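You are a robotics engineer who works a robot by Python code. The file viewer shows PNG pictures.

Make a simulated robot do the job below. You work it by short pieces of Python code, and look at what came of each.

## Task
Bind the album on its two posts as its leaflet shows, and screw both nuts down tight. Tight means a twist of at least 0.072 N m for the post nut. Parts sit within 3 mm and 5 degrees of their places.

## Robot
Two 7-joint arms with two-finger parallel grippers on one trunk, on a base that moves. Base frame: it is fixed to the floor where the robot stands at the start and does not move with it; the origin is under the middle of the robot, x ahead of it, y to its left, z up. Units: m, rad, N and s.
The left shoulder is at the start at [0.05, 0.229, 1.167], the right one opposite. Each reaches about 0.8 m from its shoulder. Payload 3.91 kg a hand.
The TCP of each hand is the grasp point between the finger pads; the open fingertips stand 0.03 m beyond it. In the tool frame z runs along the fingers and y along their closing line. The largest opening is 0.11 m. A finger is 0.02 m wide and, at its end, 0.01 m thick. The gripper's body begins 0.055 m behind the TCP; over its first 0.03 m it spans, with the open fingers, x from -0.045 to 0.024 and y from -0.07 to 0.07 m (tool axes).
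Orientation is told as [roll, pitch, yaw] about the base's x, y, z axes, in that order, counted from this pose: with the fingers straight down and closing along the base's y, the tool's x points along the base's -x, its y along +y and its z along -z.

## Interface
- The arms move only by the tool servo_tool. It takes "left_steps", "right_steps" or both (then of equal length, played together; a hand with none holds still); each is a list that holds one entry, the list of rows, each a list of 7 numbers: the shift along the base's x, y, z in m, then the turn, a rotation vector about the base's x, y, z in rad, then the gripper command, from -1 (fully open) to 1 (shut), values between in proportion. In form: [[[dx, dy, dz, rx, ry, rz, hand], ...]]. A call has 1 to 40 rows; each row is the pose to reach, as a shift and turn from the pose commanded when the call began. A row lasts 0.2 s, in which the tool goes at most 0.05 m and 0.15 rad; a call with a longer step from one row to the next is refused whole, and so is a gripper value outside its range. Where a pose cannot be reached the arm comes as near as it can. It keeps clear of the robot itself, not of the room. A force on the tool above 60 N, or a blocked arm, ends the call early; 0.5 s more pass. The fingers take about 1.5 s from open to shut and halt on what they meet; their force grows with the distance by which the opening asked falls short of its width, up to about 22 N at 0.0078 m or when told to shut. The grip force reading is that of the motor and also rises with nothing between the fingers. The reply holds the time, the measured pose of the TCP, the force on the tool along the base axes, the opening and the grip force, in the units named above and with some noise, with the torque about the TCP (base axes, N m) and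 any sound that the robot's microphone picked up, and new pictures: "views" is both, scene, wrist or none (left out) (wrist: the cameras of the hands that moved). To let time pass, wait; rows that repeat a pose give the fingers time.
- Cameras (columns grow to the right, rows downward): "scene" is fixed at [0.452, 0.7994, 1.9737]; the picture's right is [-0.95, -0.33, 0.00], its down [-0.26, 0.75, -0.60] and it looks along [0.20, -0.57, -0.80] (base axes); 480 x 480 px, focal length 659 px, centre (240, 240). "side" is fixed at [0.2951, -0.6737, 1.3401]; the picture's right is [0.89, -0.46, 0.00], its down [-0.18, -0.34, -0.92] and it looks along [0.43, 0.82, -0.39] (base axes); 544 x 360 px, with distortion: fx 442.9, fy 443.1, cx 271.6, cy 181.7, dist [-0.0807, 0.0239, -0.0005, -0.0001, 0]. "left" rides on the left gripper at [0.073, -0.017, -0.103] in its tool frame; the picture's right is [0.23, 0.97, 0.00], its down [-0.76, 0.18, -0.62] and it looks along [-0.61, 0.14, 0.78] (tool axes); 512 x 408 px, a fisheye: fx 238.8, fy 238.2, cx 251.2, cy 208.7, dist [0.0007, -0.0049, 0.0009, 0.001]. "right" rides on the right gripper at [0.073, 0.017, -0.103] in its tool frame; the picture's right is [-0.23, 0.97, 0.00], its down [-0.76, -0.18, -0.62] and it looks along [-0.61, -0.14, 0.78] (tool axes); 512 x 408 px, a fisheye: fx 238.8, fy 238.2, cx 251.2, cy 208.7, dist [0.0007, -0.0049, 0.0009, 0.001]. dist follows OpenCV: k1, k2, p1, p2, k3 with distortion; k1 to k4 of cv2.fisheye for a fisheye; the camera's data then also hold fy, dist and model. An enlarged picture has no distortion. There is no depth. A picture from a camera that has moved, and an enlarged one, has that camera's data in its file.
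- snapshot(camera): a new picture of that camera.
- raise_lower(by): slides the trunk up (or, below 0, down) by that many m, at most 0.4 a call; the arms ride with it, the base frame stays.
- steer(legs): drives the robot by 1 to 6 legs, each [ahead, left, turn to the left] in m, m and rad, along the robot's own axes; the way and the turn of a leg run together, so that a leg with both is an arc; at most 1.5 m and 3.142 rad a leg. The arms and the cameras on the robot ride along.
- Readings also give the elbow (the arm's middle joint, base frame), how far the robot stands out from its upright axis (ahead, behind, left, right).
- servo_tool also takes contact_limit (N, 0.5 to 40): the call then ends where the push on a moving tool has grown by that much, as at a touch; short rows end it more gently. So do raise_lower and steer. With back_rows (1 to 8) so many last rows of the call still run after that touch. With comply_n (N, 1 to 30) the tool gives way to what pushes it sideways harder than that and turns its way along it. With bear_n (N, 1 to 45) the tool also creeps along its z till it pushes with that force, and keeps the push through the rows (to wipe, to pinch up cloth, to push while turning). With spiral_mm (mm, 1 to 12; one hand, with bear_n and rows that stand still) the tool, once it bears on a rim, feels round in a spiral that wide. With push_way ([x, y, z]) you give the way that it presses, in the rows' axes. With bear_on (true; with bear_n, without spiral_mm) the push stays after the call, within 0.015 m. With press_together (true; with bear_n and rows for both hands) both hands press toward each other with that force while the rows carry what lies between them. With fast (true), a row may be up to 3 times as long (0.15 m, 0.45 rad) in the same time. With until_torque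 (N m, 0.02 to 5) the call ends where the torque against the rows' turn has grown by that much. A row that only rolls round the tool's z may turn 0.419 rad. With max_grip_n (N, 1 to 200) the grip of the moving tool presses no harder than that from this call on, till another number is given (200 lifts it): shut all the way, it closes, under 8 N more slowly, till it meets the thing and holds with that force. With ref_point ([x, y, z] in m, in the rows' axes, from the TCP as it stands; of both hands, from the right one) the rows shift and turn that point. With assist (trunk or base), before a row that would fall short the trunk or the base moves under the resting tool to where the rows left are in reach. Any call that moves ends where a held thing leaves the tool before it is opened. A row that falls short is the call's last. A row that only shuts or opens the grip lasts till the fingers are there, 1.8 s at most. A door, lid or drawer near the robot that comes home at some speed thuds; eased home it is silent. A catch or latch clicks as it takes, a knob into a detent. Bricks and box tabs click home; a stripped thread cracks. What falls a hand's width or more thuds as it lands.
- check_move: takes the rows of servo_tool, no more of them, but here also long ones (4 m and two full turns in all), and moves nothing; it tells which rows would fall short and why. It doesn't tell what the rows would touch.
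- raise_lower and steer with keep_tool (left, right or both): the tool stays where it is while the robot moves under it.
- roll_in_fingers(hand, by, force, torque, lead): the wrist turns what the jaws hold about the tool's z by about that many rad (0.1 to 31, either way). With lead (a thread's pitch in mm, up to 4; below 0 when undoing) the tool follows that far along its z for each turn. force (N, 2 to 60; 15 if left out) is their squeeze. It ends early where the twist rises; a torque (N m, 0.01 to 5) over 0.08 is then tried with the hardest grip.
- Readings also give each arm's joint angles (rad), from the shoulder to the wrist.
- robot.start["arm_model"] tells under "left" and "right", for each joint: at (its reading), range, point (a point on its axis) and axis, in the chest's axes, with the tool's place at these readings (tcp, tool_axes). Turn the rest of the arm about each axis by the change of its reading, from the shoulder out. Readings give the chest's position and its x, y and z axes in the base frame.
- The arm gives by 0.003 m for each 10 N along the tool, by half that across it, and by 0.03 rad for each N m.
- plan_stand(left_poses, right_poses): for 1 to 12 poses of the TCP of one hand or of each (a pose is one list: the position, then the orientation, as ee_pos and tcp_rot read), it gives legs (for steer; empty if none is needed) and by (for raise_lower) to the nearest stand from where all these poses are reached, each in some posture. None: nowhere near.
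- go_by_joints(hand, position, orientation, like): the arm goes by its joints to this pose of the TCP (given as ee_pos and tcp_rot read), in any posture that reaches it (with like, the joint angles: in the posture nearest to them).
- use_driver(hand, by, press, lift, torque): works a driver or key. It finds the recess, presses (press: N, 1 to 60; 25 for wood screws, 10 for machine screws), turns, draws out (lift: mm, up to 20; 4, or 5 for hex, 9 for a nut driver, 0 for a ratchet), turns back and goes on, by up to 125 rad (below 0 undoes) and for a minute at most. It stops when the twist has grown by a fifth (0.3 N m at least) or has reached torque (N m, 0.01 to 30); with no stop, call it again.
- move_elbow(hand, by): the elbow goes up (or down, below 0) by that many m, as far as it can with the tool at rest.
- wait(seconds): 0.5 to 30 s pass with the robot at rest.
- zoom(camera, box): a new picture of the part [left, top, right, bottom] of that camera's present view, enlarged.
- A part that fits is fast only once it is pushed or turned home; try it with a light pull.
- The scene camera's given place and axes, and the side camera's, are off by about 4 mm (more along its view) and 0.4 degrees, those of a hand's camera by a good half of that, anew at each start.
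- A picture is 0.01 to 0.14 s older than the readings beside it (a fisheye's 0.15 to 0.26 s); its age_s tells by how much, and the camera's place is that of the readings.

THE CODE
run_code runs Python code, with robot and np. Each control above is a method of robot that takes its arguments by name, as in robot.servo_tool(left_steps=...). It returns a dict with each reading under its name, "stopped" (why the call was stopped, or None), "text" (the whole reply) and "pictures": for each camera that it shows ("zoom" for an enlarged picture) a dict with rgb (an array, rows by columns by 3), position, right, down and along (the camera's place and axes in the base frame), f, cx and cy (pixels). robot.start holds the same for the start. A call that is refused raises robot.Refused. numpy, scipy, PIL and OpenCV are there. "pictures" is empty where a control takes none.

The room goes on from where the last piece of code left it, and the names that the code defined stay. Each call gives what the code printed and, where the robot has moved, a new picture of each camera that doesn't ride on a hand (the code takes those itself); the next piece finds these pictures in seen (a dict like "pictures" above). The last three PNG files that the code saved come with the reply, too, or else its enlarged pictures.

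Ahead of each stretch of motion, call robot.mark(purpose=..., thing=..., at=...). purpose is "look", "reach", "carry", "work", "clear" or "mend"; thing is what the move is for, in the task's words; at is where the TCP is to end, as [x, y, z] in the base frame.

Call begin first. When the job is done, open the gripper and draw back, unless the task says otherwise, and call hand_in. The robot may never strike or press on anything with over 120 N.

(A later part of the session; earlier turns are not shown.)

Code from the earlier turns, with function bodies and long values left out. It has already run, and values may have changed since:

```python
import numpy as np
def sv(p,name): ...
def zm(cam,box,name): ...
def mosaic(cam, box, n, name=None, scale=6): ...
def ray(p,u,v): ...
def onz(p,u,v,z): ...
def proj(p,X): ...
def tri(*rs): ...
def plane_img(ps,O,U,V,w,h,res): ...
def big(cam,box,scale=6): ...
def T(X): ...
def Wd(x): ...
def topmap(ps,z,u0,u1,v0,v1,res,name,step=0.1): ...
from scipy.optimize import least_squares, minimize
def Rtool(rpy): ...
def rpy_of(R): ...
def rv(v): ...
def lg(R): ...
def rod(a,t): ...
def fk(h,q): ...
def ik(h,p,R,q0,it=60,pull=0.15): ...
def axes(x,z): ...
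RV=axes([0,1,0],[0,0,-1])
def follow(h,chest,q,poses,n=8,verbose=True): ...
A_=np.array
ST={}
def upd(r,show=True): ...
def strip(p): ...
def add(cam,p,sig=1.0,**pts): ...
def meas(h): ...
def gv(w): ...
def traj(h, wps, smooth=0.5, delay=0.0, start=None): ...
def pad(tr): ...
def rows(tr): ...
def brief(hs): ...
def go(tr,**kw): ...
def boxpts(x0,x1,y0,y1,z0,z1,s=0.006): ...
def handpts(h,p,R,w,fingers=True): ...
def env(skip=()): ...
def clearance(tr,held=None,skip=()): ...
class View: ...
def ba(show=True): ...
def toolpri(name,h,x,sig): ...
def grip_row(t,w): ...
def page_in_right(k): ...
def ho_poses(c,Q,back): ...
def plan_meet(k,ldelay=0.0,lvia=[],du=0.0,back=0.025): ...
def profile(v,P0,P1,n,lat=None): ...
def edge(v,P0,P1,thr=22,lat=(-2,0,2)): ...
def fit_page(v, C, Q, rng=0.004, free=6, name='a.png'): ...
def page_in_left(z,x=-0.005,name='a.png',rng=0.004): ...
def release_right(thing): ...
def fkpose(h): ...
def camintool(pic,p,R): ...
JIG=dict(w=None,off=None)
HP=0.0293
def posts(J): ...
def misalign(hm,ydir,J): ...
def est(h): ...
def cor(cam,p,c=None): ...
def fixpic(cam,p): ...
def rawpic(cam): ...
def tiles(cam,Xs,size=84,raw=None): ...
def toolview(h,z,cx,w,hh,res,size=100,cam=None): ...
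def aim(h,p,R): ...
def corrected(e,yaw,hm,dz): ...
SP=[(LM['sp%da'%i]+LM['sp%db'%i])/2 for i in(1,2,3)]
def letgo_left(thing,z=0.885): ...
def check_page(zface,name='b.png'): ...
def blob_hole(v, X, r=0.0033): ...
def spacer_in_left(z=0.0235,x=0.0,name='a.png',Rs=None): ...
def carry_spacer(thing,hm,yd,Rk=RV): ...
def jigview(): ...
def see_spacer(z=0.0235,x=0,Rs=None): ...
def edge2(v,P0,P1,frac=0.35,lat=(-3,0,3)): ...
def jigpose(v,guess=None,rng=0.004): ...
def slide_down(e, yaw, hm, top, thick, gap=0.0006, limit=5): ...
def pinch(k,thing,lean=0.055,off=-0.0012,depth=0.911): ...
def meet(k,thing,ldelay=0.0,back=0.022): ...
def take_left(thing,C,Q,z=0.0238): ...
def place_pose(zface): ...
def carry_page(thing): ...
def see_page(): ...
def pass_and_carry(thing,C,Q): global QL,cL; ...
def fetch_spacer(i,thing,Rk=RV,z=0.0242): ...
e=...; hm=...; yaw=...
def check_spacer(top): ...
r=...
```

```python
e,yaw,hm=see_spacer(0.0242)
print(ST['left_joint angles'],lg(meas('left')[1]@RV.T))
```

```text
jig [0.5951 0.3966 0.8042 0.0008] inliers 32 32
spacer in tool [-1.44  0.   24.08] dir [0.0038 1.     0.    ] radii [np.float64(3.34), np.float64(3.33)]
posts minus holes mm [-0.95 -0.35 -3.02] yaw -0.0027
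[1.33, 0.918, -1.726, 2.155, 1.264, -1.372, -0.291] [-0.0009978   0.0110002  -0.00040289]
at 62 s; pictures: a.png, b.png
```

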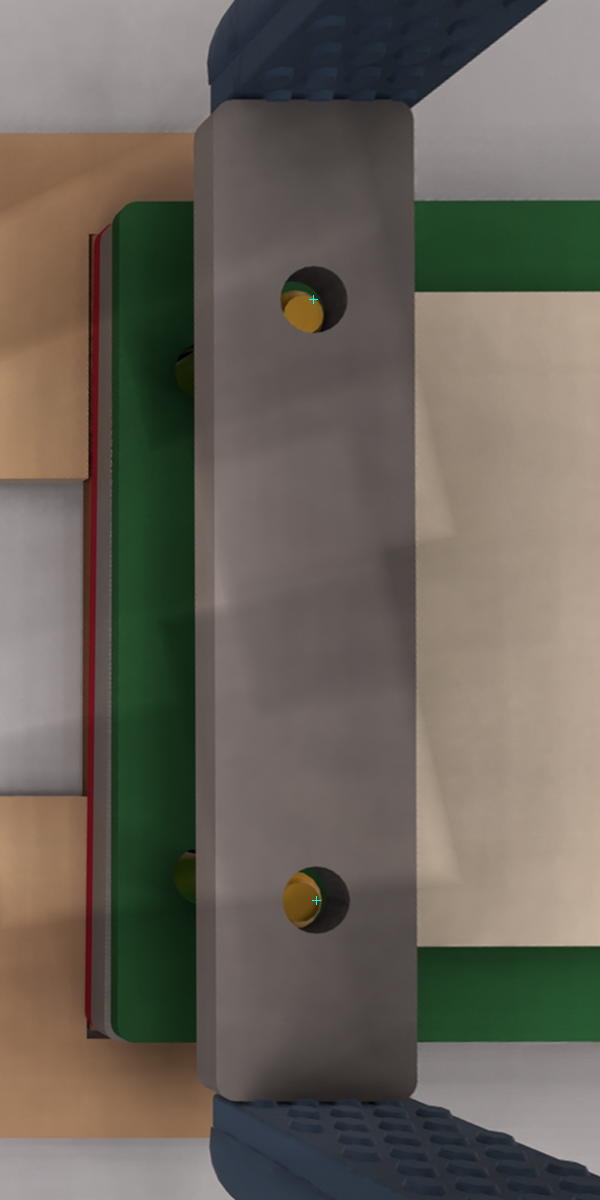

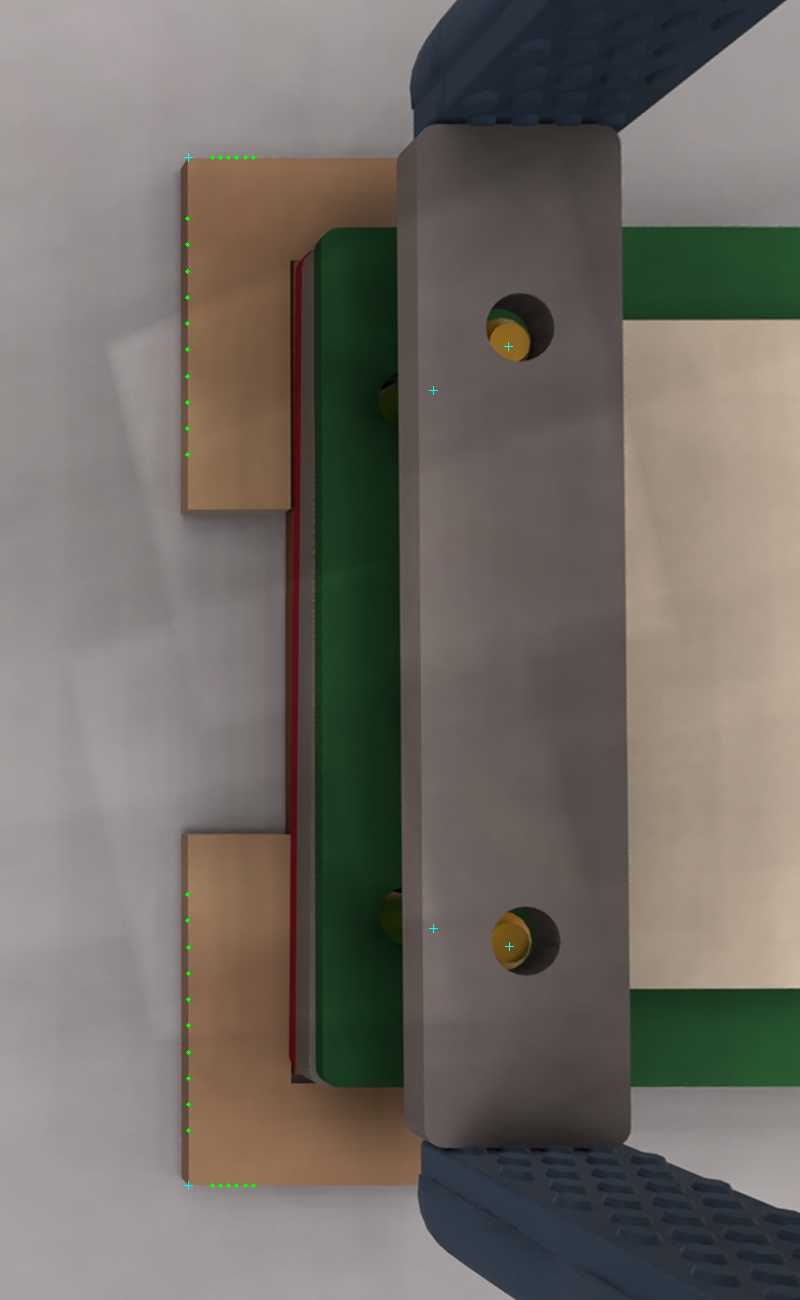

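```python
JIG['off']=JIG['off']+[0.0003,0,0]
p1,R1_=corrected(A_([-0.0005,-0.00035,0]),yaw,hm,-0.0003);p2=p1+[0,0,0.0003+e[2]-HP+0.012+0.0022]
r=go({'left':traj('left',[(p1,R1_,0,0.004),(p2,R1_,0,0.02)],smooth=0.2)},contact_limit=7)
if not r['stopped']:
    letgo_left('second spacer');check_spacer(0.012)
    r=pinch('blue','blue snowman page');sv(rawpic('right'),'c.png')
```

```text
STOP None ["left joints allow a turn about the tool's z of: [2.793, -3.316]"]
  left t 64.2 p [0.5956 0.3748 0.8416] dp [-0.4 -0.4 -0.9] dr [ 0.    -0.     0.003] F [-0.5  0.5  0. ] M [ 0.03 -0.01  0.01] w 0.0997 14.0
STOP None ["left joints allow a turn about the tool's z of: [2.618, -3.316]"]
  left t 65.8 p [0.5938 0.3741 0.8837] dp [-2.2 -1.1 -1.3] dr [0.001 0.001 0.001] F [0.  1.  0.5] M [-0.03 -0.02 -0.03] w 0.11 0.1
jig [0.5955 0.3967 0.8056 0.0004] inliers 32 32
  hands [99 99 99 99 99 99 99 99 99 99 99 99 99 99 99 99]
  L-env [60 60 60 60 60 60 60 60 60 60 60 60 60 60 60 60]
  R-env [99 99 99 99 98 86 75 67 61 54 43 33 32 29 29 41]
  every row is in reach
STOP None ["right joints allow a turn about the tool's z of: [3.142, -2.967]"]
  right t 69.9 p [0.5508 0.0532 0.9097] dp [ 0.6 -1.8 -1.3] dr [ 0.     0.006 -0.007] F [-0.9 -0.5  0.6] M [-0.01  0.15  0.05] w 0.0051 22.4
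at 70 s; pictures: scene, side, b.png, c.png
```

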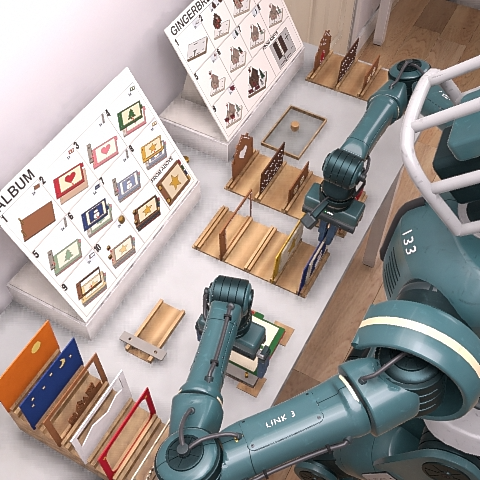

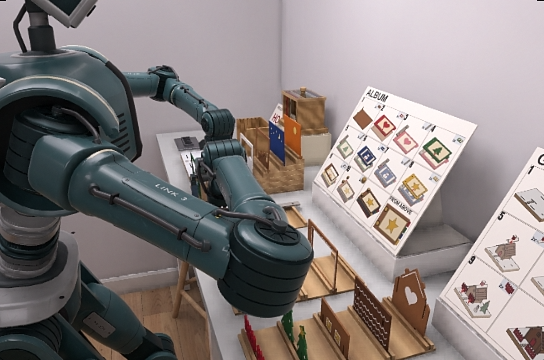

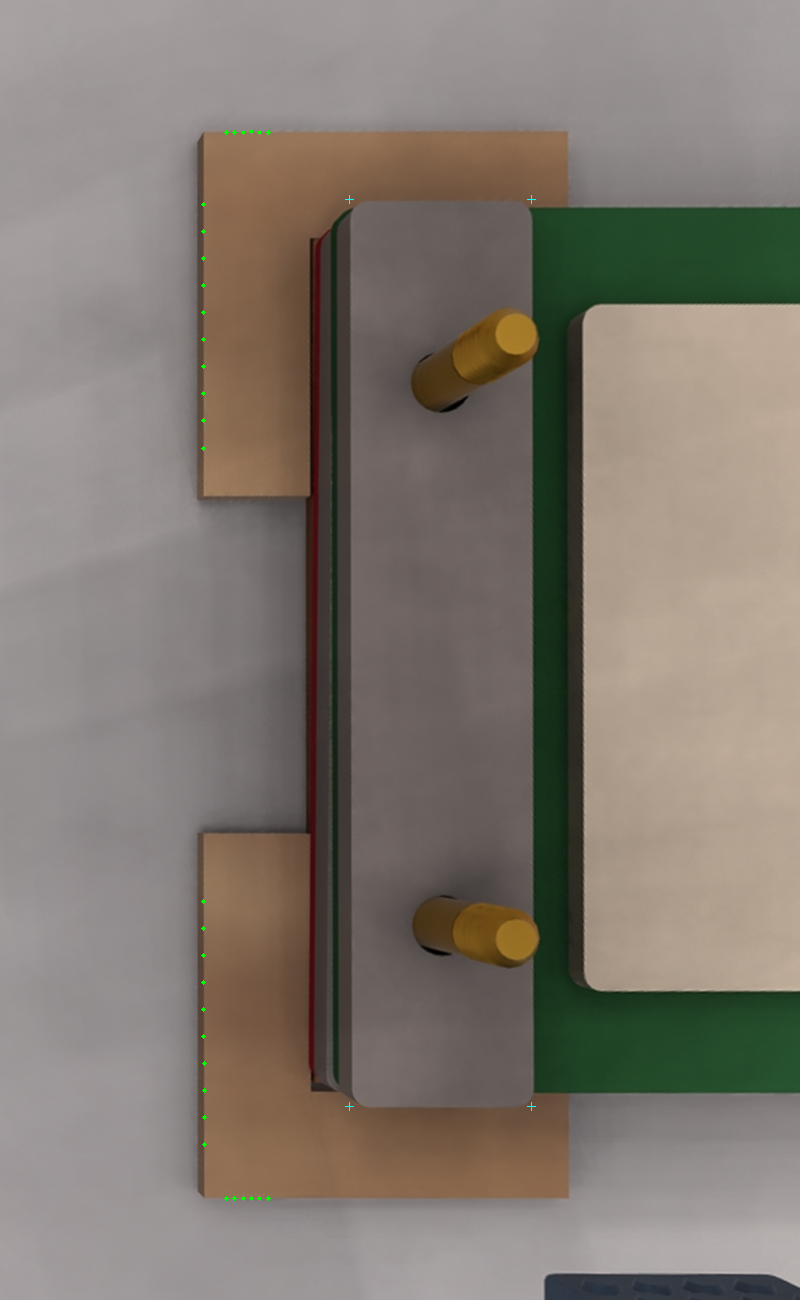

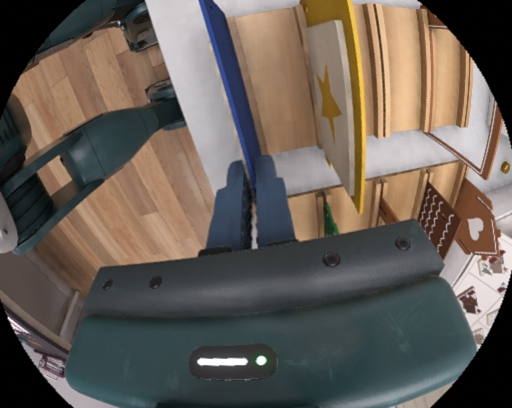

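```python
POST=A_([0.5955,0.3740,0.8335])
r=meet('blue','blue snowman page',ldelay=0.8)
if r: C,Q=page_in_left(0.052)
```

```text
16 18
  hands [99 99 99 99 99 99 99 99 86 68 44 25 38 51 40 25 17 16]
  L-env [60 60 60 60 64 76 93 99 99 99 99 99 99 99 99 90 82 79]
  R-env [41 42 42 42 42 50 44 36 34 34 35 38 42 48 52 54 54 54]
  every row is in reach
STOP None ["left joints allow a turn about the tool's z of: [3.84, -4.712]", "right joints allow a turn about the tool's z of: [3.316, -3.316]"]
  right t 73.9 p [0.6853 0.1089 1.0404] dp [ 1.  -1.5 -2.2] dr [ 0.001  0.01  -0.001] F [-0.5  0.5  0.1] M [-0.01 -0.   -0.02] w 0.0051 21.9
  left t 73.9 p [0.6684 0.1932 1.0333] dp [-1.8 -0.4 -1.5] dr [-0.003 -0.003 -0.003] F [ 0.3 -0.5 -0.2] M [-0.02 -0.   -0.02] w 0.11 0.1
inliers 86 of 86 rms mm 0.026
in tool [-4.35  1.05 52.71] rot [-0.0038 -0.0054 -0.0094]
at 74 s; pictures: scene, side, a.png
```

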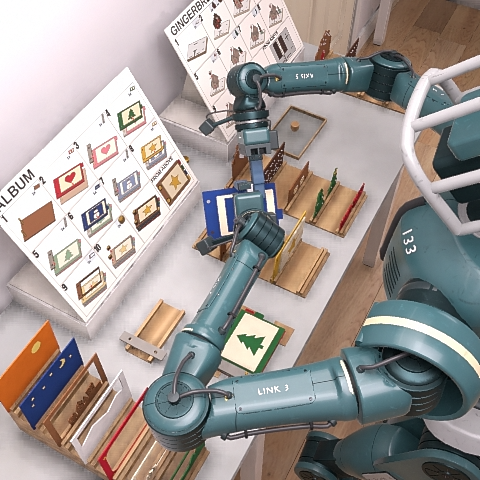

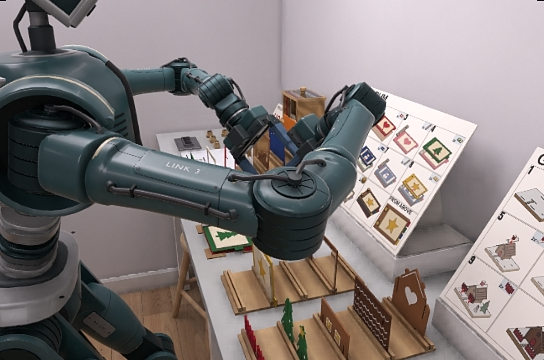

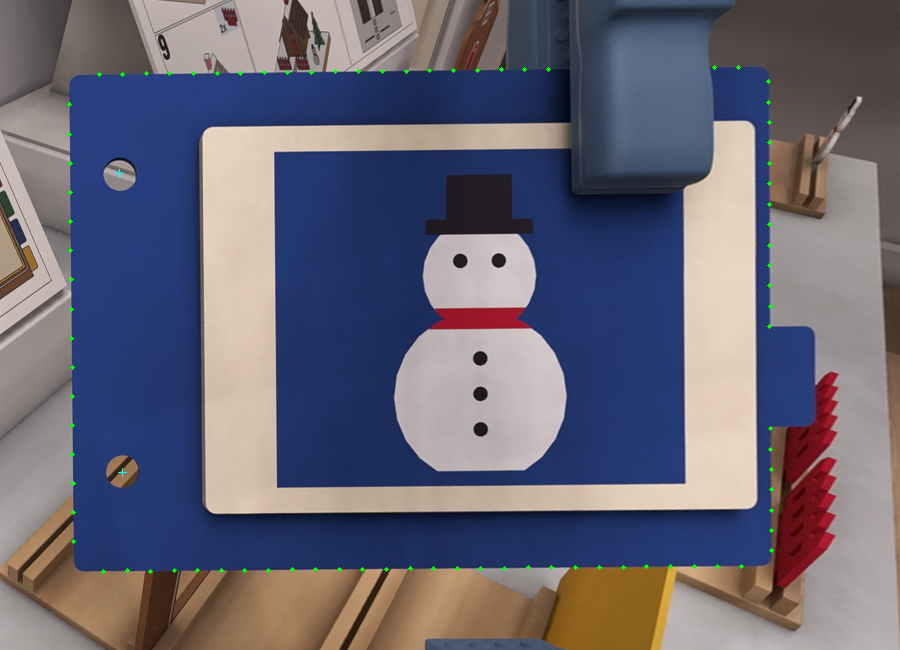

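```python
e,yaw,hm=pass_and_carry('blue snowman page',C,Q)
```

```text
STOP None ["left joints allow a turn about the tool's z of: [3.84, -4.712]"]
  left t 75.9 p [0.6843 0.1768 1.0157] dp [-0.1  0.3 -0.5] dr [ 0.003 -0.002 -0.004] F [-0.2 -0.5 -0.2] M [ 0.02 -0.02  0.01] w 0.0994 13.7
inliers 57 of 64 rms mm 0.02
in tool [-5.26  0.15 23.16] rot [ 0.0005 -0.0015 -0.0022]
STOP None ["right joints allow a turn about the tool's z of: [3.316, -3.316]"]
  right t 77.7 p [0.707  0.0828 1.0796] dp [ 2.1 -1.2 -0.1] dr [ 0.001  0.01  -0.001] F [0.6 0.  0.5] M [ 0.02 -0.02  0.03] w 0.0299 0.1
inliers 64 of 69 rms mm 0.041
in tool [-5.26  0.14 23.18] rot [-0.0017 -0.0019 -0.0023]
  hands [29 39 53 60 71 86 99 99 99 99 99 99 99 99 99]
  L-env [53 49 43 41 42 38 35 38 49 64 72 75 75 75 75]
  R-env [99 99 99 99 99 99 99 99 99 99 99 99 99 99 99]
  every row is in reach
STOP None ["left joints allow a turn about the tool's z of: [2.967, -3.491]"]
  left t 81.0 p [0.594  0.3179 0.8633] dp [-1.4 -1.3 -0.9] dr [ 0.005 -0.003 -0.004] F [0.1 0.1 0.9] M [-0.01 -0.01  0.01] w 0.0993 13.7
jig [ 0.5957  0.3967  0.8022 -0.0004] inliers 32 32
inliers 66 of 67 rms mm 0.049
in tool [-5.29  0.38 22.99] rot [ 0.0135 -0.0014 -0.002 ]
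posts minus holes mm [ 0.04 -0.24 -9.96] yaw 0.0039
tilt [ 0.0056  0.0125 -0.0043]
at 81 s; pictures: scene, side, a.png, b.png
```

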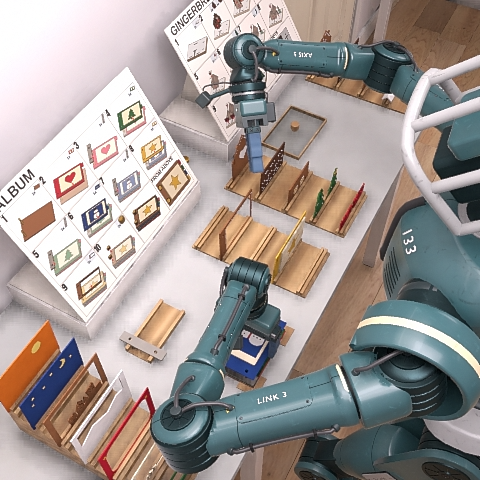

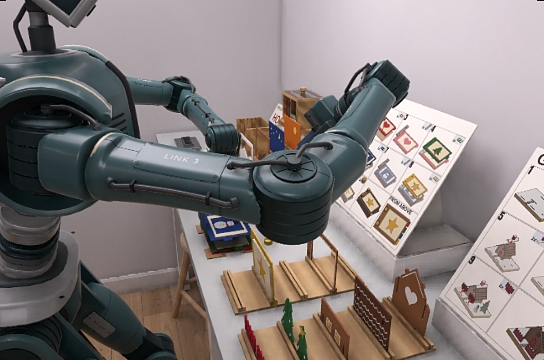

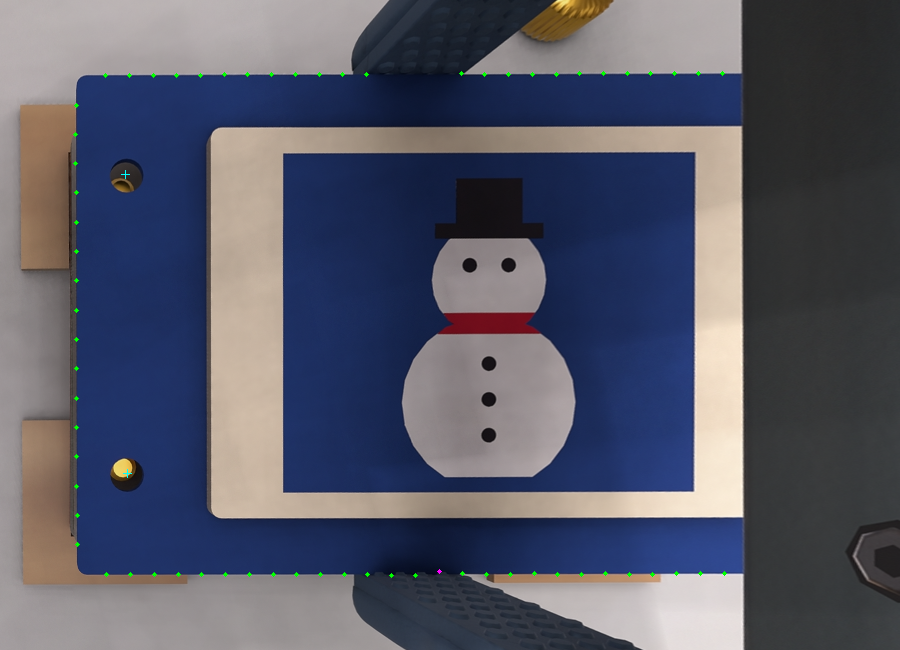

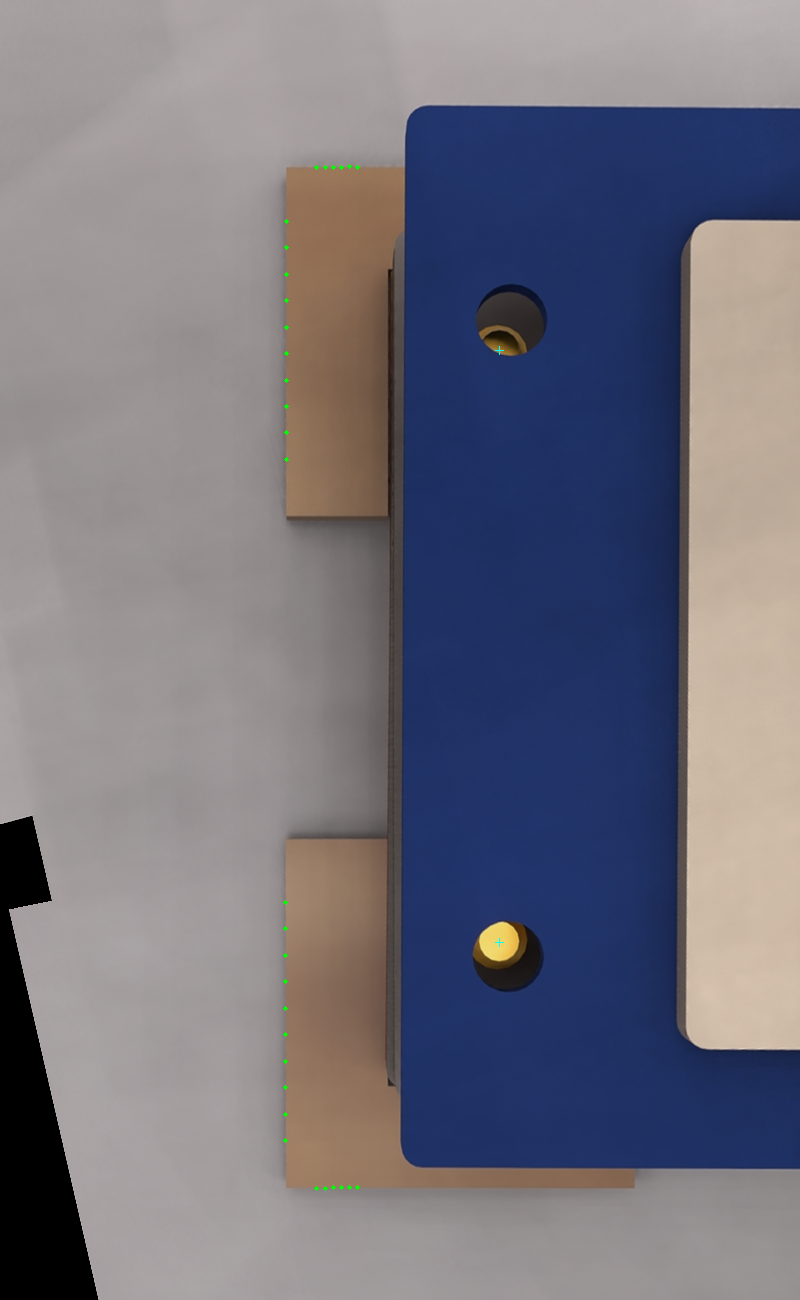

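```python
r=slide_down(e+[0.0001,0,0],yaw,hm,0.014,0.002,gap=0.0018,limit=7)
e,yaw,hm=see_page()
if e[2]>0.011:
    letgo_left('blue snowman page');J=check_page(0.818,'c.png')
```

```text
STOP None ["left joints allow a turn about the tool's z of: [2.967, -3.491]"]
  left t 82.9 p [0.595  0.318  0.8406] dp [-0.8 -1.  -0.1] dr [ 0.003 -0.002 -0.009] F [-0.1 -0.4  1. ] M [ 0.02  0.   -0.01] w 0.0993 13.9
jig [ 0.5959  0.3975  0.8015 -0.0017] inliers 32 32
inliers 66 of 67 rms mm 0.03
in tool [-5.27  0.5  22.84] rot [ 0.0205 -0.0014 -0.0018]
posts minus holes mm [-0.31  0.84 12.68] yaw 0.0038
tilt [ 0.0036  0.0205 -0.0056]
STOP None ["left joints allow a turn about the tool's z of: [2.793, -3.316]"]
  left t 84.5 p [0.5951 0.3174 0.8834] dp [-0.7 -1.6 -1.6] dr [ 0.004 -0.003  0.   ] F [0.4 0.1 0. ] M [ 0.01  0.01 -0.01] w 0.1102 0.1
jig [0.5952 0.3971 0.8044 0.0001] inliers 32 32
inliers 92 of 92 rms mm 0.024
face above base mm 13.7 tilt [0.0025 0.0007 0.0091] xy [ -0.4  -0.8 -15.5]
at 85 s; pictures: scene, side, a.png, b.png, c.png
```

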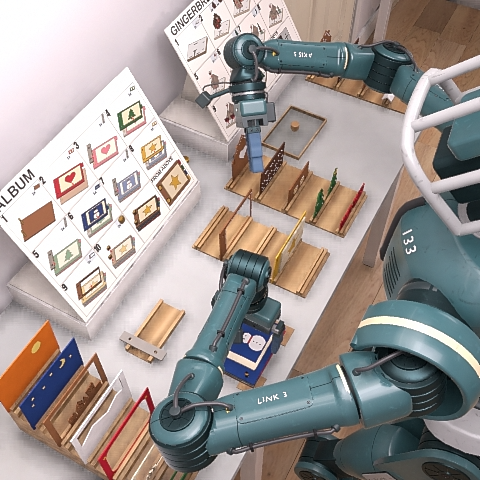

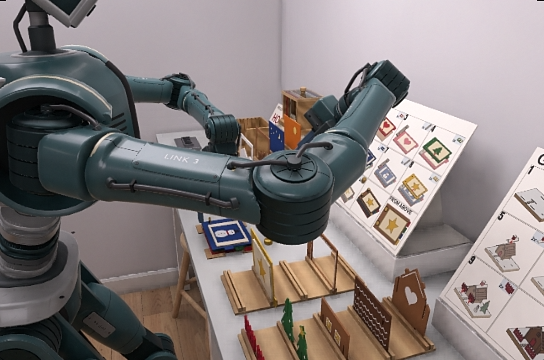

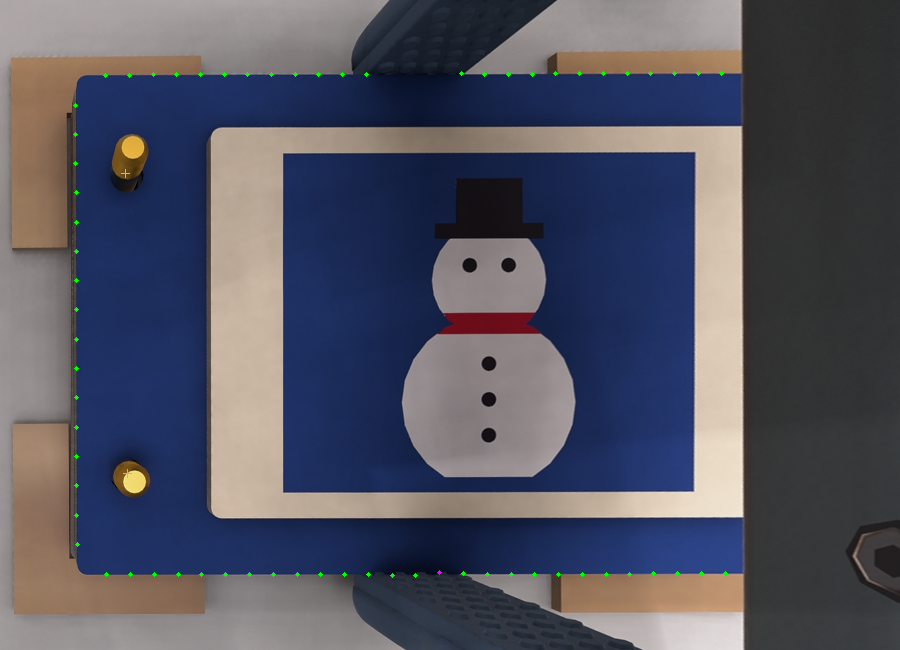

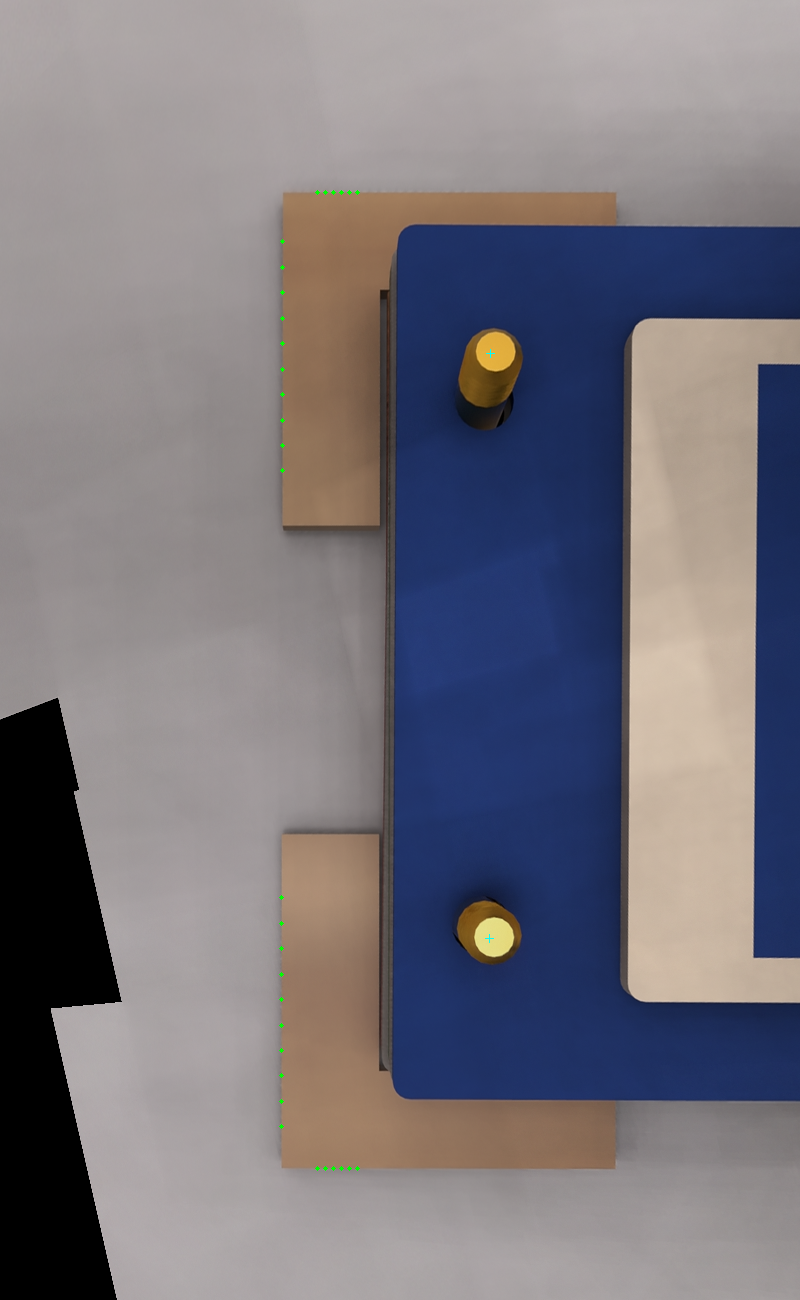

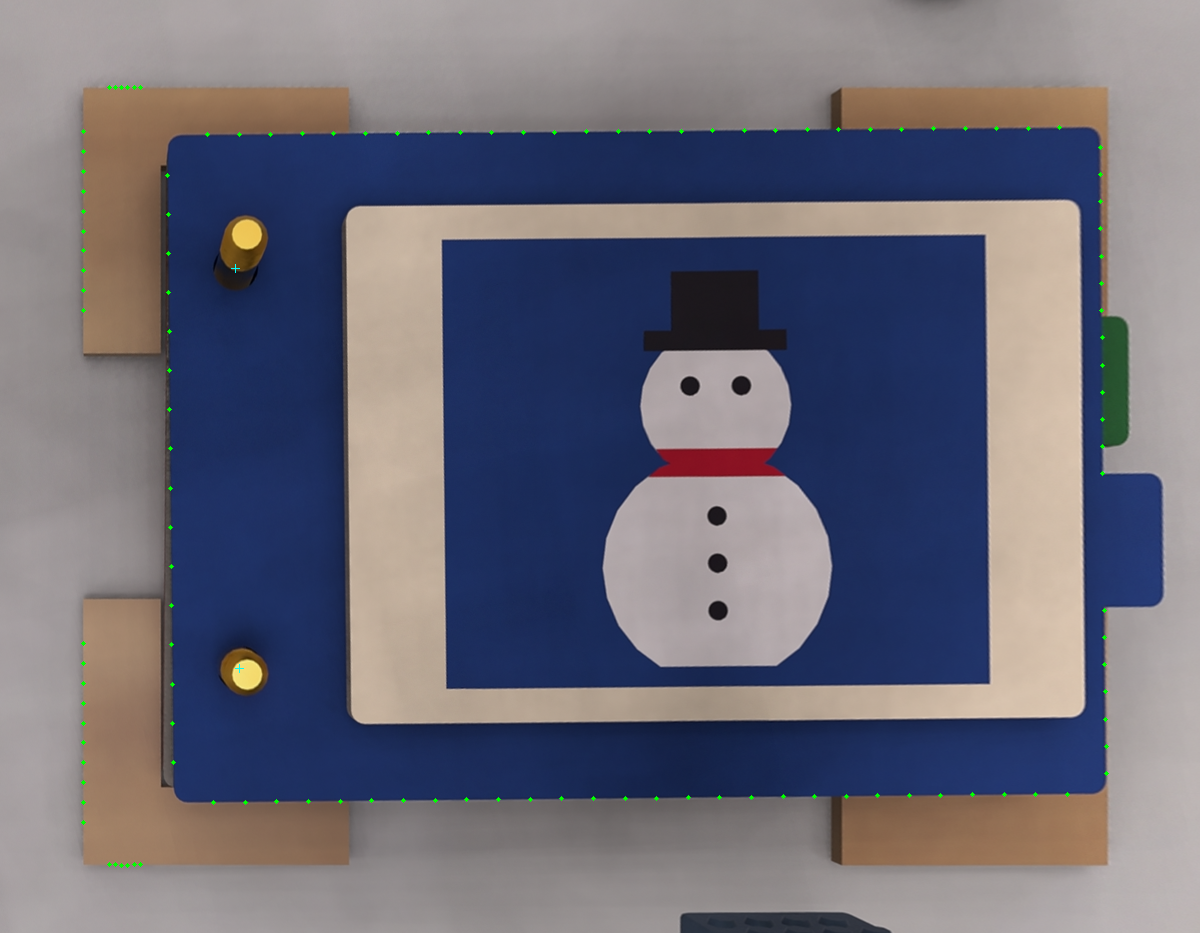

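```python
def tipdisc(v,X,r=0.002):
    c=A_(X,float)
    for it in range(3):
        pts=[]
        for a in np.linspace(0,2*np.pi,32,endpoint=False):
            n=A_([np.cos(a),np.sin(a),0]);q=edge2(v,c+n*(r-(0.0012 if it==0 else 0.0005)),c+n*(r+(0.0012 if it==0 else 0.0005)),0.4,lat=(0,))
            if q is not None: pts.append(q)
        pts=A_(pts);s=least_squares(lambda x:np.linalg.norm(pts-x[:2],axis=1)-x[2],np.r_[pts.mean(0),r/v.res],loss='cauchy')
        o,d=v.ray(*s.x[:2]);c=o+d*(X[2]-o[2])/d[2]
    return c,s.x[2]*v.res
def remeasure_posts(name='c.png'):
    vj=jigview();J=jigpose(vj);m,a,b=posts(J);(a,ra),(b,rb)=tipdisc(vj,a),tipdisc(vj,b);vj.save(name,[a,b])
    off=((a+b)/2-J[:3])@rv([0,0,J[3]]);print('posts',a.round(4),b.round(4),round(ra,4),round(rb,4),'off',(off*1000).round(2))
    if np.abs(off-JIG['off']).max()<0.001: JIG['off']=off
    return a,b
remeasure_posts()
RK=rv([np.radians(7),0,0])@RV
r=fetch_spacer(2,'third spacer',Rk=RK,z=0.0237)
if r and ST['left_grip_width']>0.097:
    hm,yd=spacer_in_left(0.0237,Rs=RV)
    carry_spacer('third spacer',hm,yd,Rk=RK)
    e,yaw,hm=see_spacer(0.0237,Rs=RV)
```

```text
jig [ 0.5952  0.3971  0.8044 -0.0001] inliers 32 32
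posts [0.5657 0.3736 0.8337] [0.6257 0.3736 0.8337] 0.002 0.002 off [  0.56 -23.49  29.3 ]
  hands [99 99 99 99 99 99 99 99 99 99 99 99]
  L-env [99 94 74 59 40 25 13 12 12 12 12 12]
  R-env [99 99 99 99 99 99 99 99 99 99 99 99]
  every row is in reach
STOP None ["left joints allow a turn about the tool's z of: [2.269, -3.84]"]
  left t 88.4 p [0.773  0.4107 0.8426] dp [-0.5 -1.1 -0.4] dr [-0.002  0.    -0.   ] F [-0.2  0.4 -0.3] M [ 0.02 -0.02  0.04] w 0.0997 13.4
spacer in tool [-1.29  0.01 24.29] dir [-0.0012  1.     -0.0001] radii [np.float64(3.33), np.float64(3.33)]
  hands [99 99 99 99 99 99 99 99 99 99 99]
  L-env [12 14 22 33 49 57 72 73 71 68 67]
  R-env [99 99 99 99 99 99 99 99 99 99 99]
  every row is in reach
STOP None ["left joints allow a turn about the tool's z of: [2.793, -3.316]"]
  left t 90.9 p [0.5951 0.3716 0.8671] dp [-0.4 -0.7  0.3] dr [-0.002  0.    -0.   ] F [ 0.3 -0.6 -0.5] M [ 0.01 -0.01 -0.01] w 0.0997 13.0
jig [ 0.5957  0.3962  0.802  -0.0016] inliers 32 32
spacer in tool [-1.29  0.02 24.28] dir [-0.0012  1.     -0.0001] radii [np.float64(3.33), np.float64(3.33)]
posts minus holes mm [  0.71  -1.19 -11.19] yaw -0.0
at 91 s; pictures: scene, side, c.png, a.png, b.png
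```

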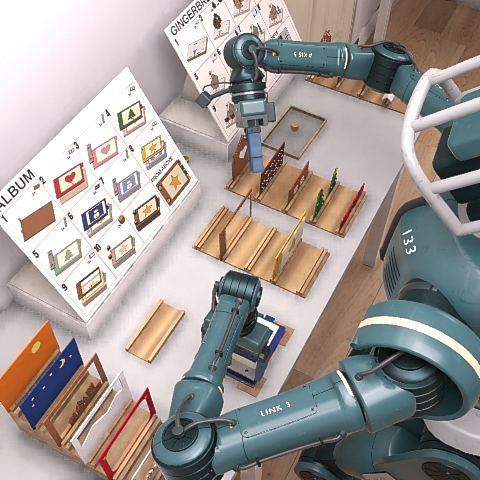

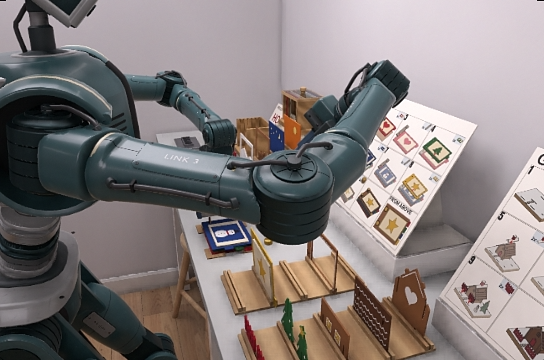

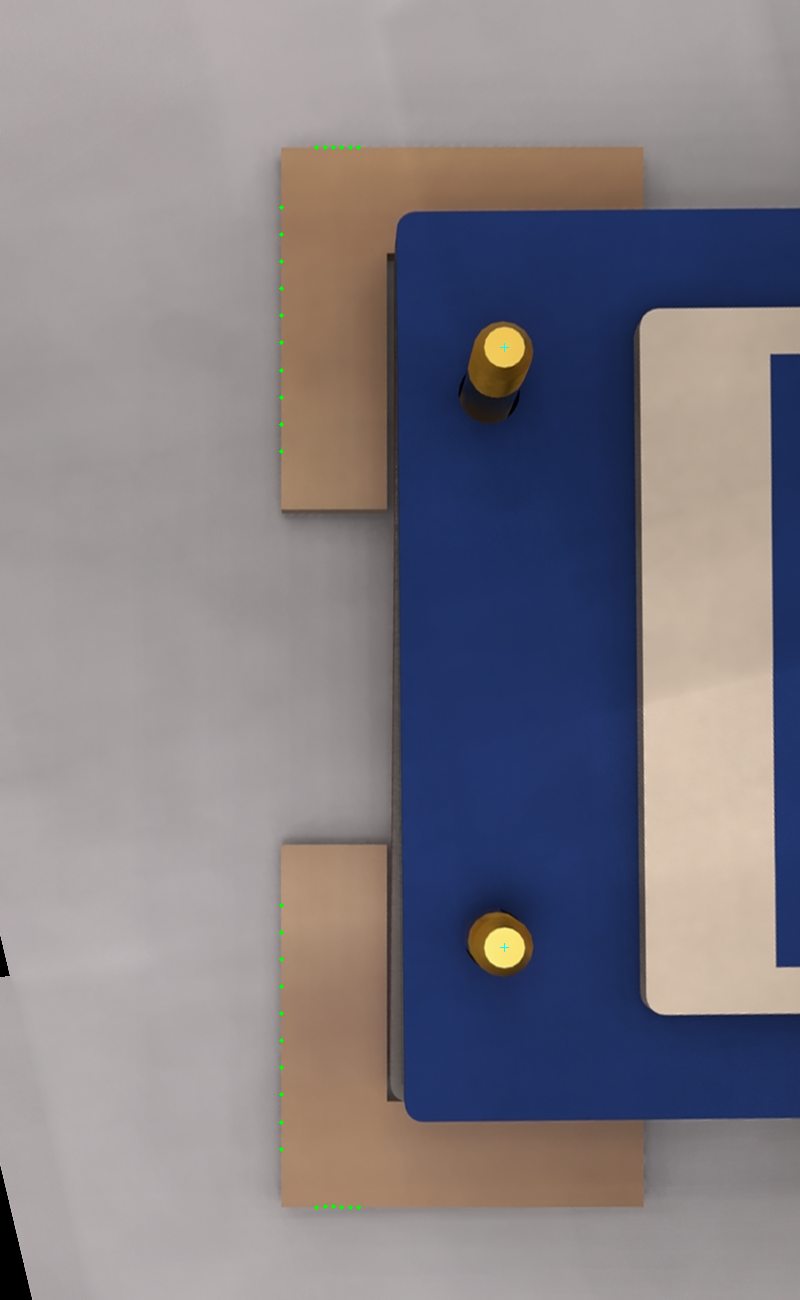

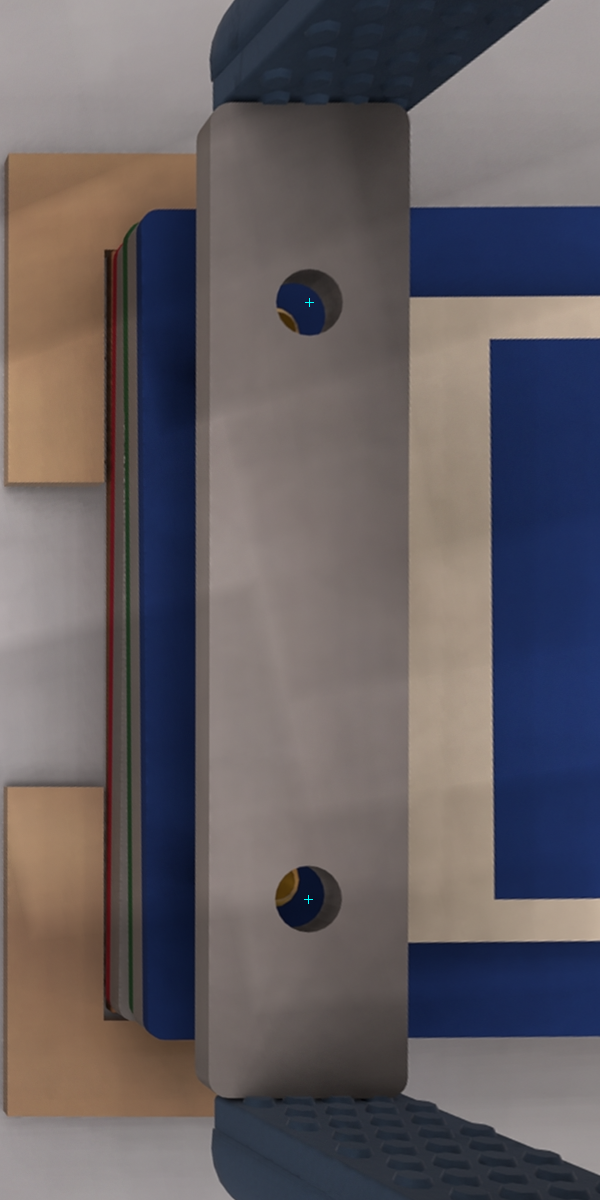

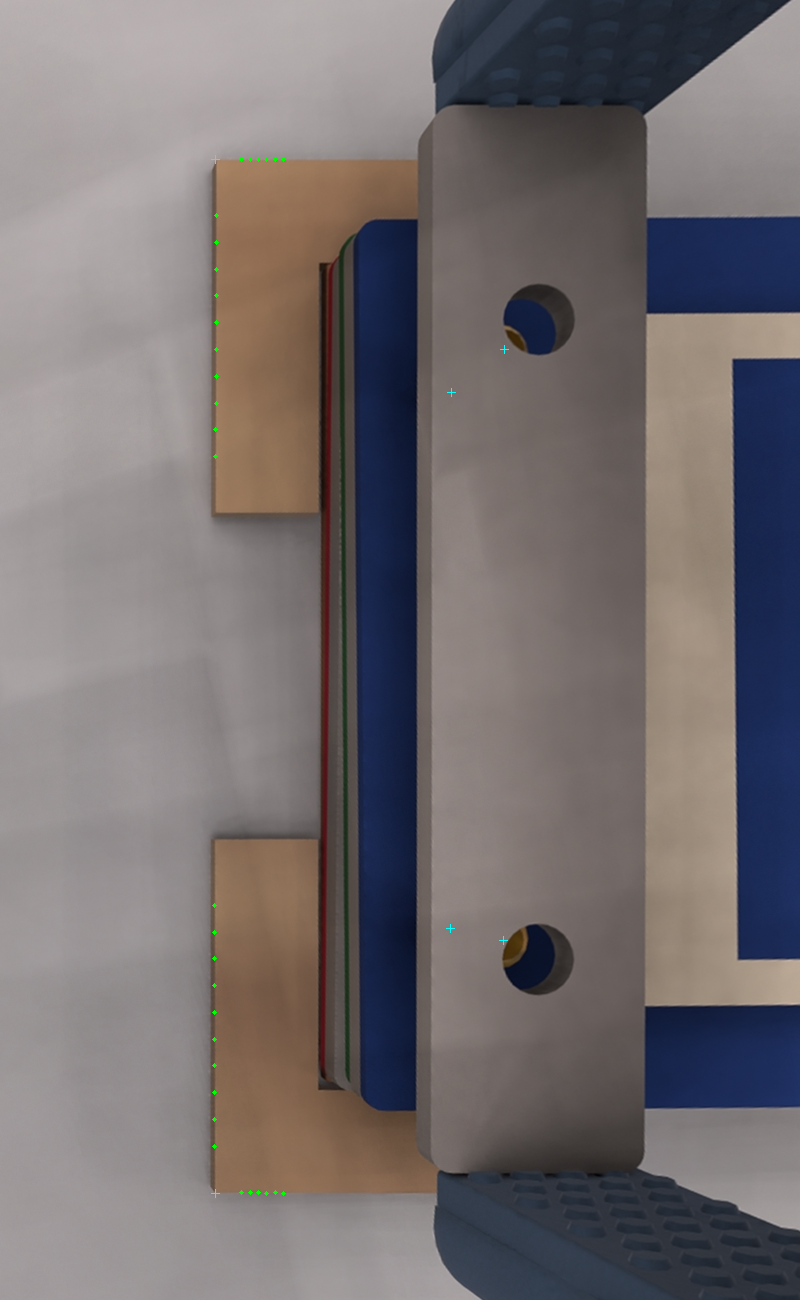

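```python
r=slide_down(e+[-0.0004,0.0002,0],yaw,hm,0.018,0.004,gap=0.003,limit=7)
if not r['stopped']:
    letgo_left('third spacer');check_spacer(0.018);remeasure_posts('a.png')
    r=pinch('yellow','yellow star page');sv(rawpic('right'),'c.png')
else: e,yaw,hm=see_spacer(0.0237,Rs=RV)
```

```text
STOP None ["left joints allow a turn about the tool's z of: [2.793, -3.316]"]
  left t 92.7 p [0.5951 0.3703 0.8467] dp [-0.7 -1.  -0.6] dr [-0.002  0.    -0.   ] F [0.9 0.2 0.9] M [0.01 0.01 0.03] w 0.0997 13.2
STOP None ["left joints allow a turn about the tool's z of: [2.793, -3.316]"]
  left t 94.2 p [0.5944 0.3711 0.8853] dp [-1.4 -0.2  0.3] dr [-0.002  0.    -0.   ] F [0.2 1.  0.4] M [-0.01  0.01  0.01] w 0.1101 0.0
jig [ 0.5953  0.3974  0.806  -0.0019] inliers 32 32
jig [ 0.5953  0.3974  0.8061 -0.0018] inliers 32 32
posts [0.5653 0.374  0.8354] [0.6253 0.3741 0.8354] 0.002 0.002 off [  0.06 -23.37  29.3 ]
  hands [99 99 99 99 99 99 99 99 99 99 99 99 99 99 99 99]
  L-env [80 80 80 80 80 80 80 80 80 80 80 80 80 80 80 80]
  R-env [99 99 99 99 99 99 99 99 99 93 82 75 74 72 71 71]
  every row is in reach
STOP None ["right joints allow a turn about the tool's z of: [3.316, -2.793]"]
  right t 98.2 p [0.6129 0.0551 0.9108] dp [ 0.7  0.1 -0.2] dr [ 0.003  0.006 -0.01 ] F [-0.7  0.3 -0.2] M [-0.02  0.1   0.04] w 0.0047 21.8
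at 98 s; pictures: scene, side, b.png, a.png, c.png
```

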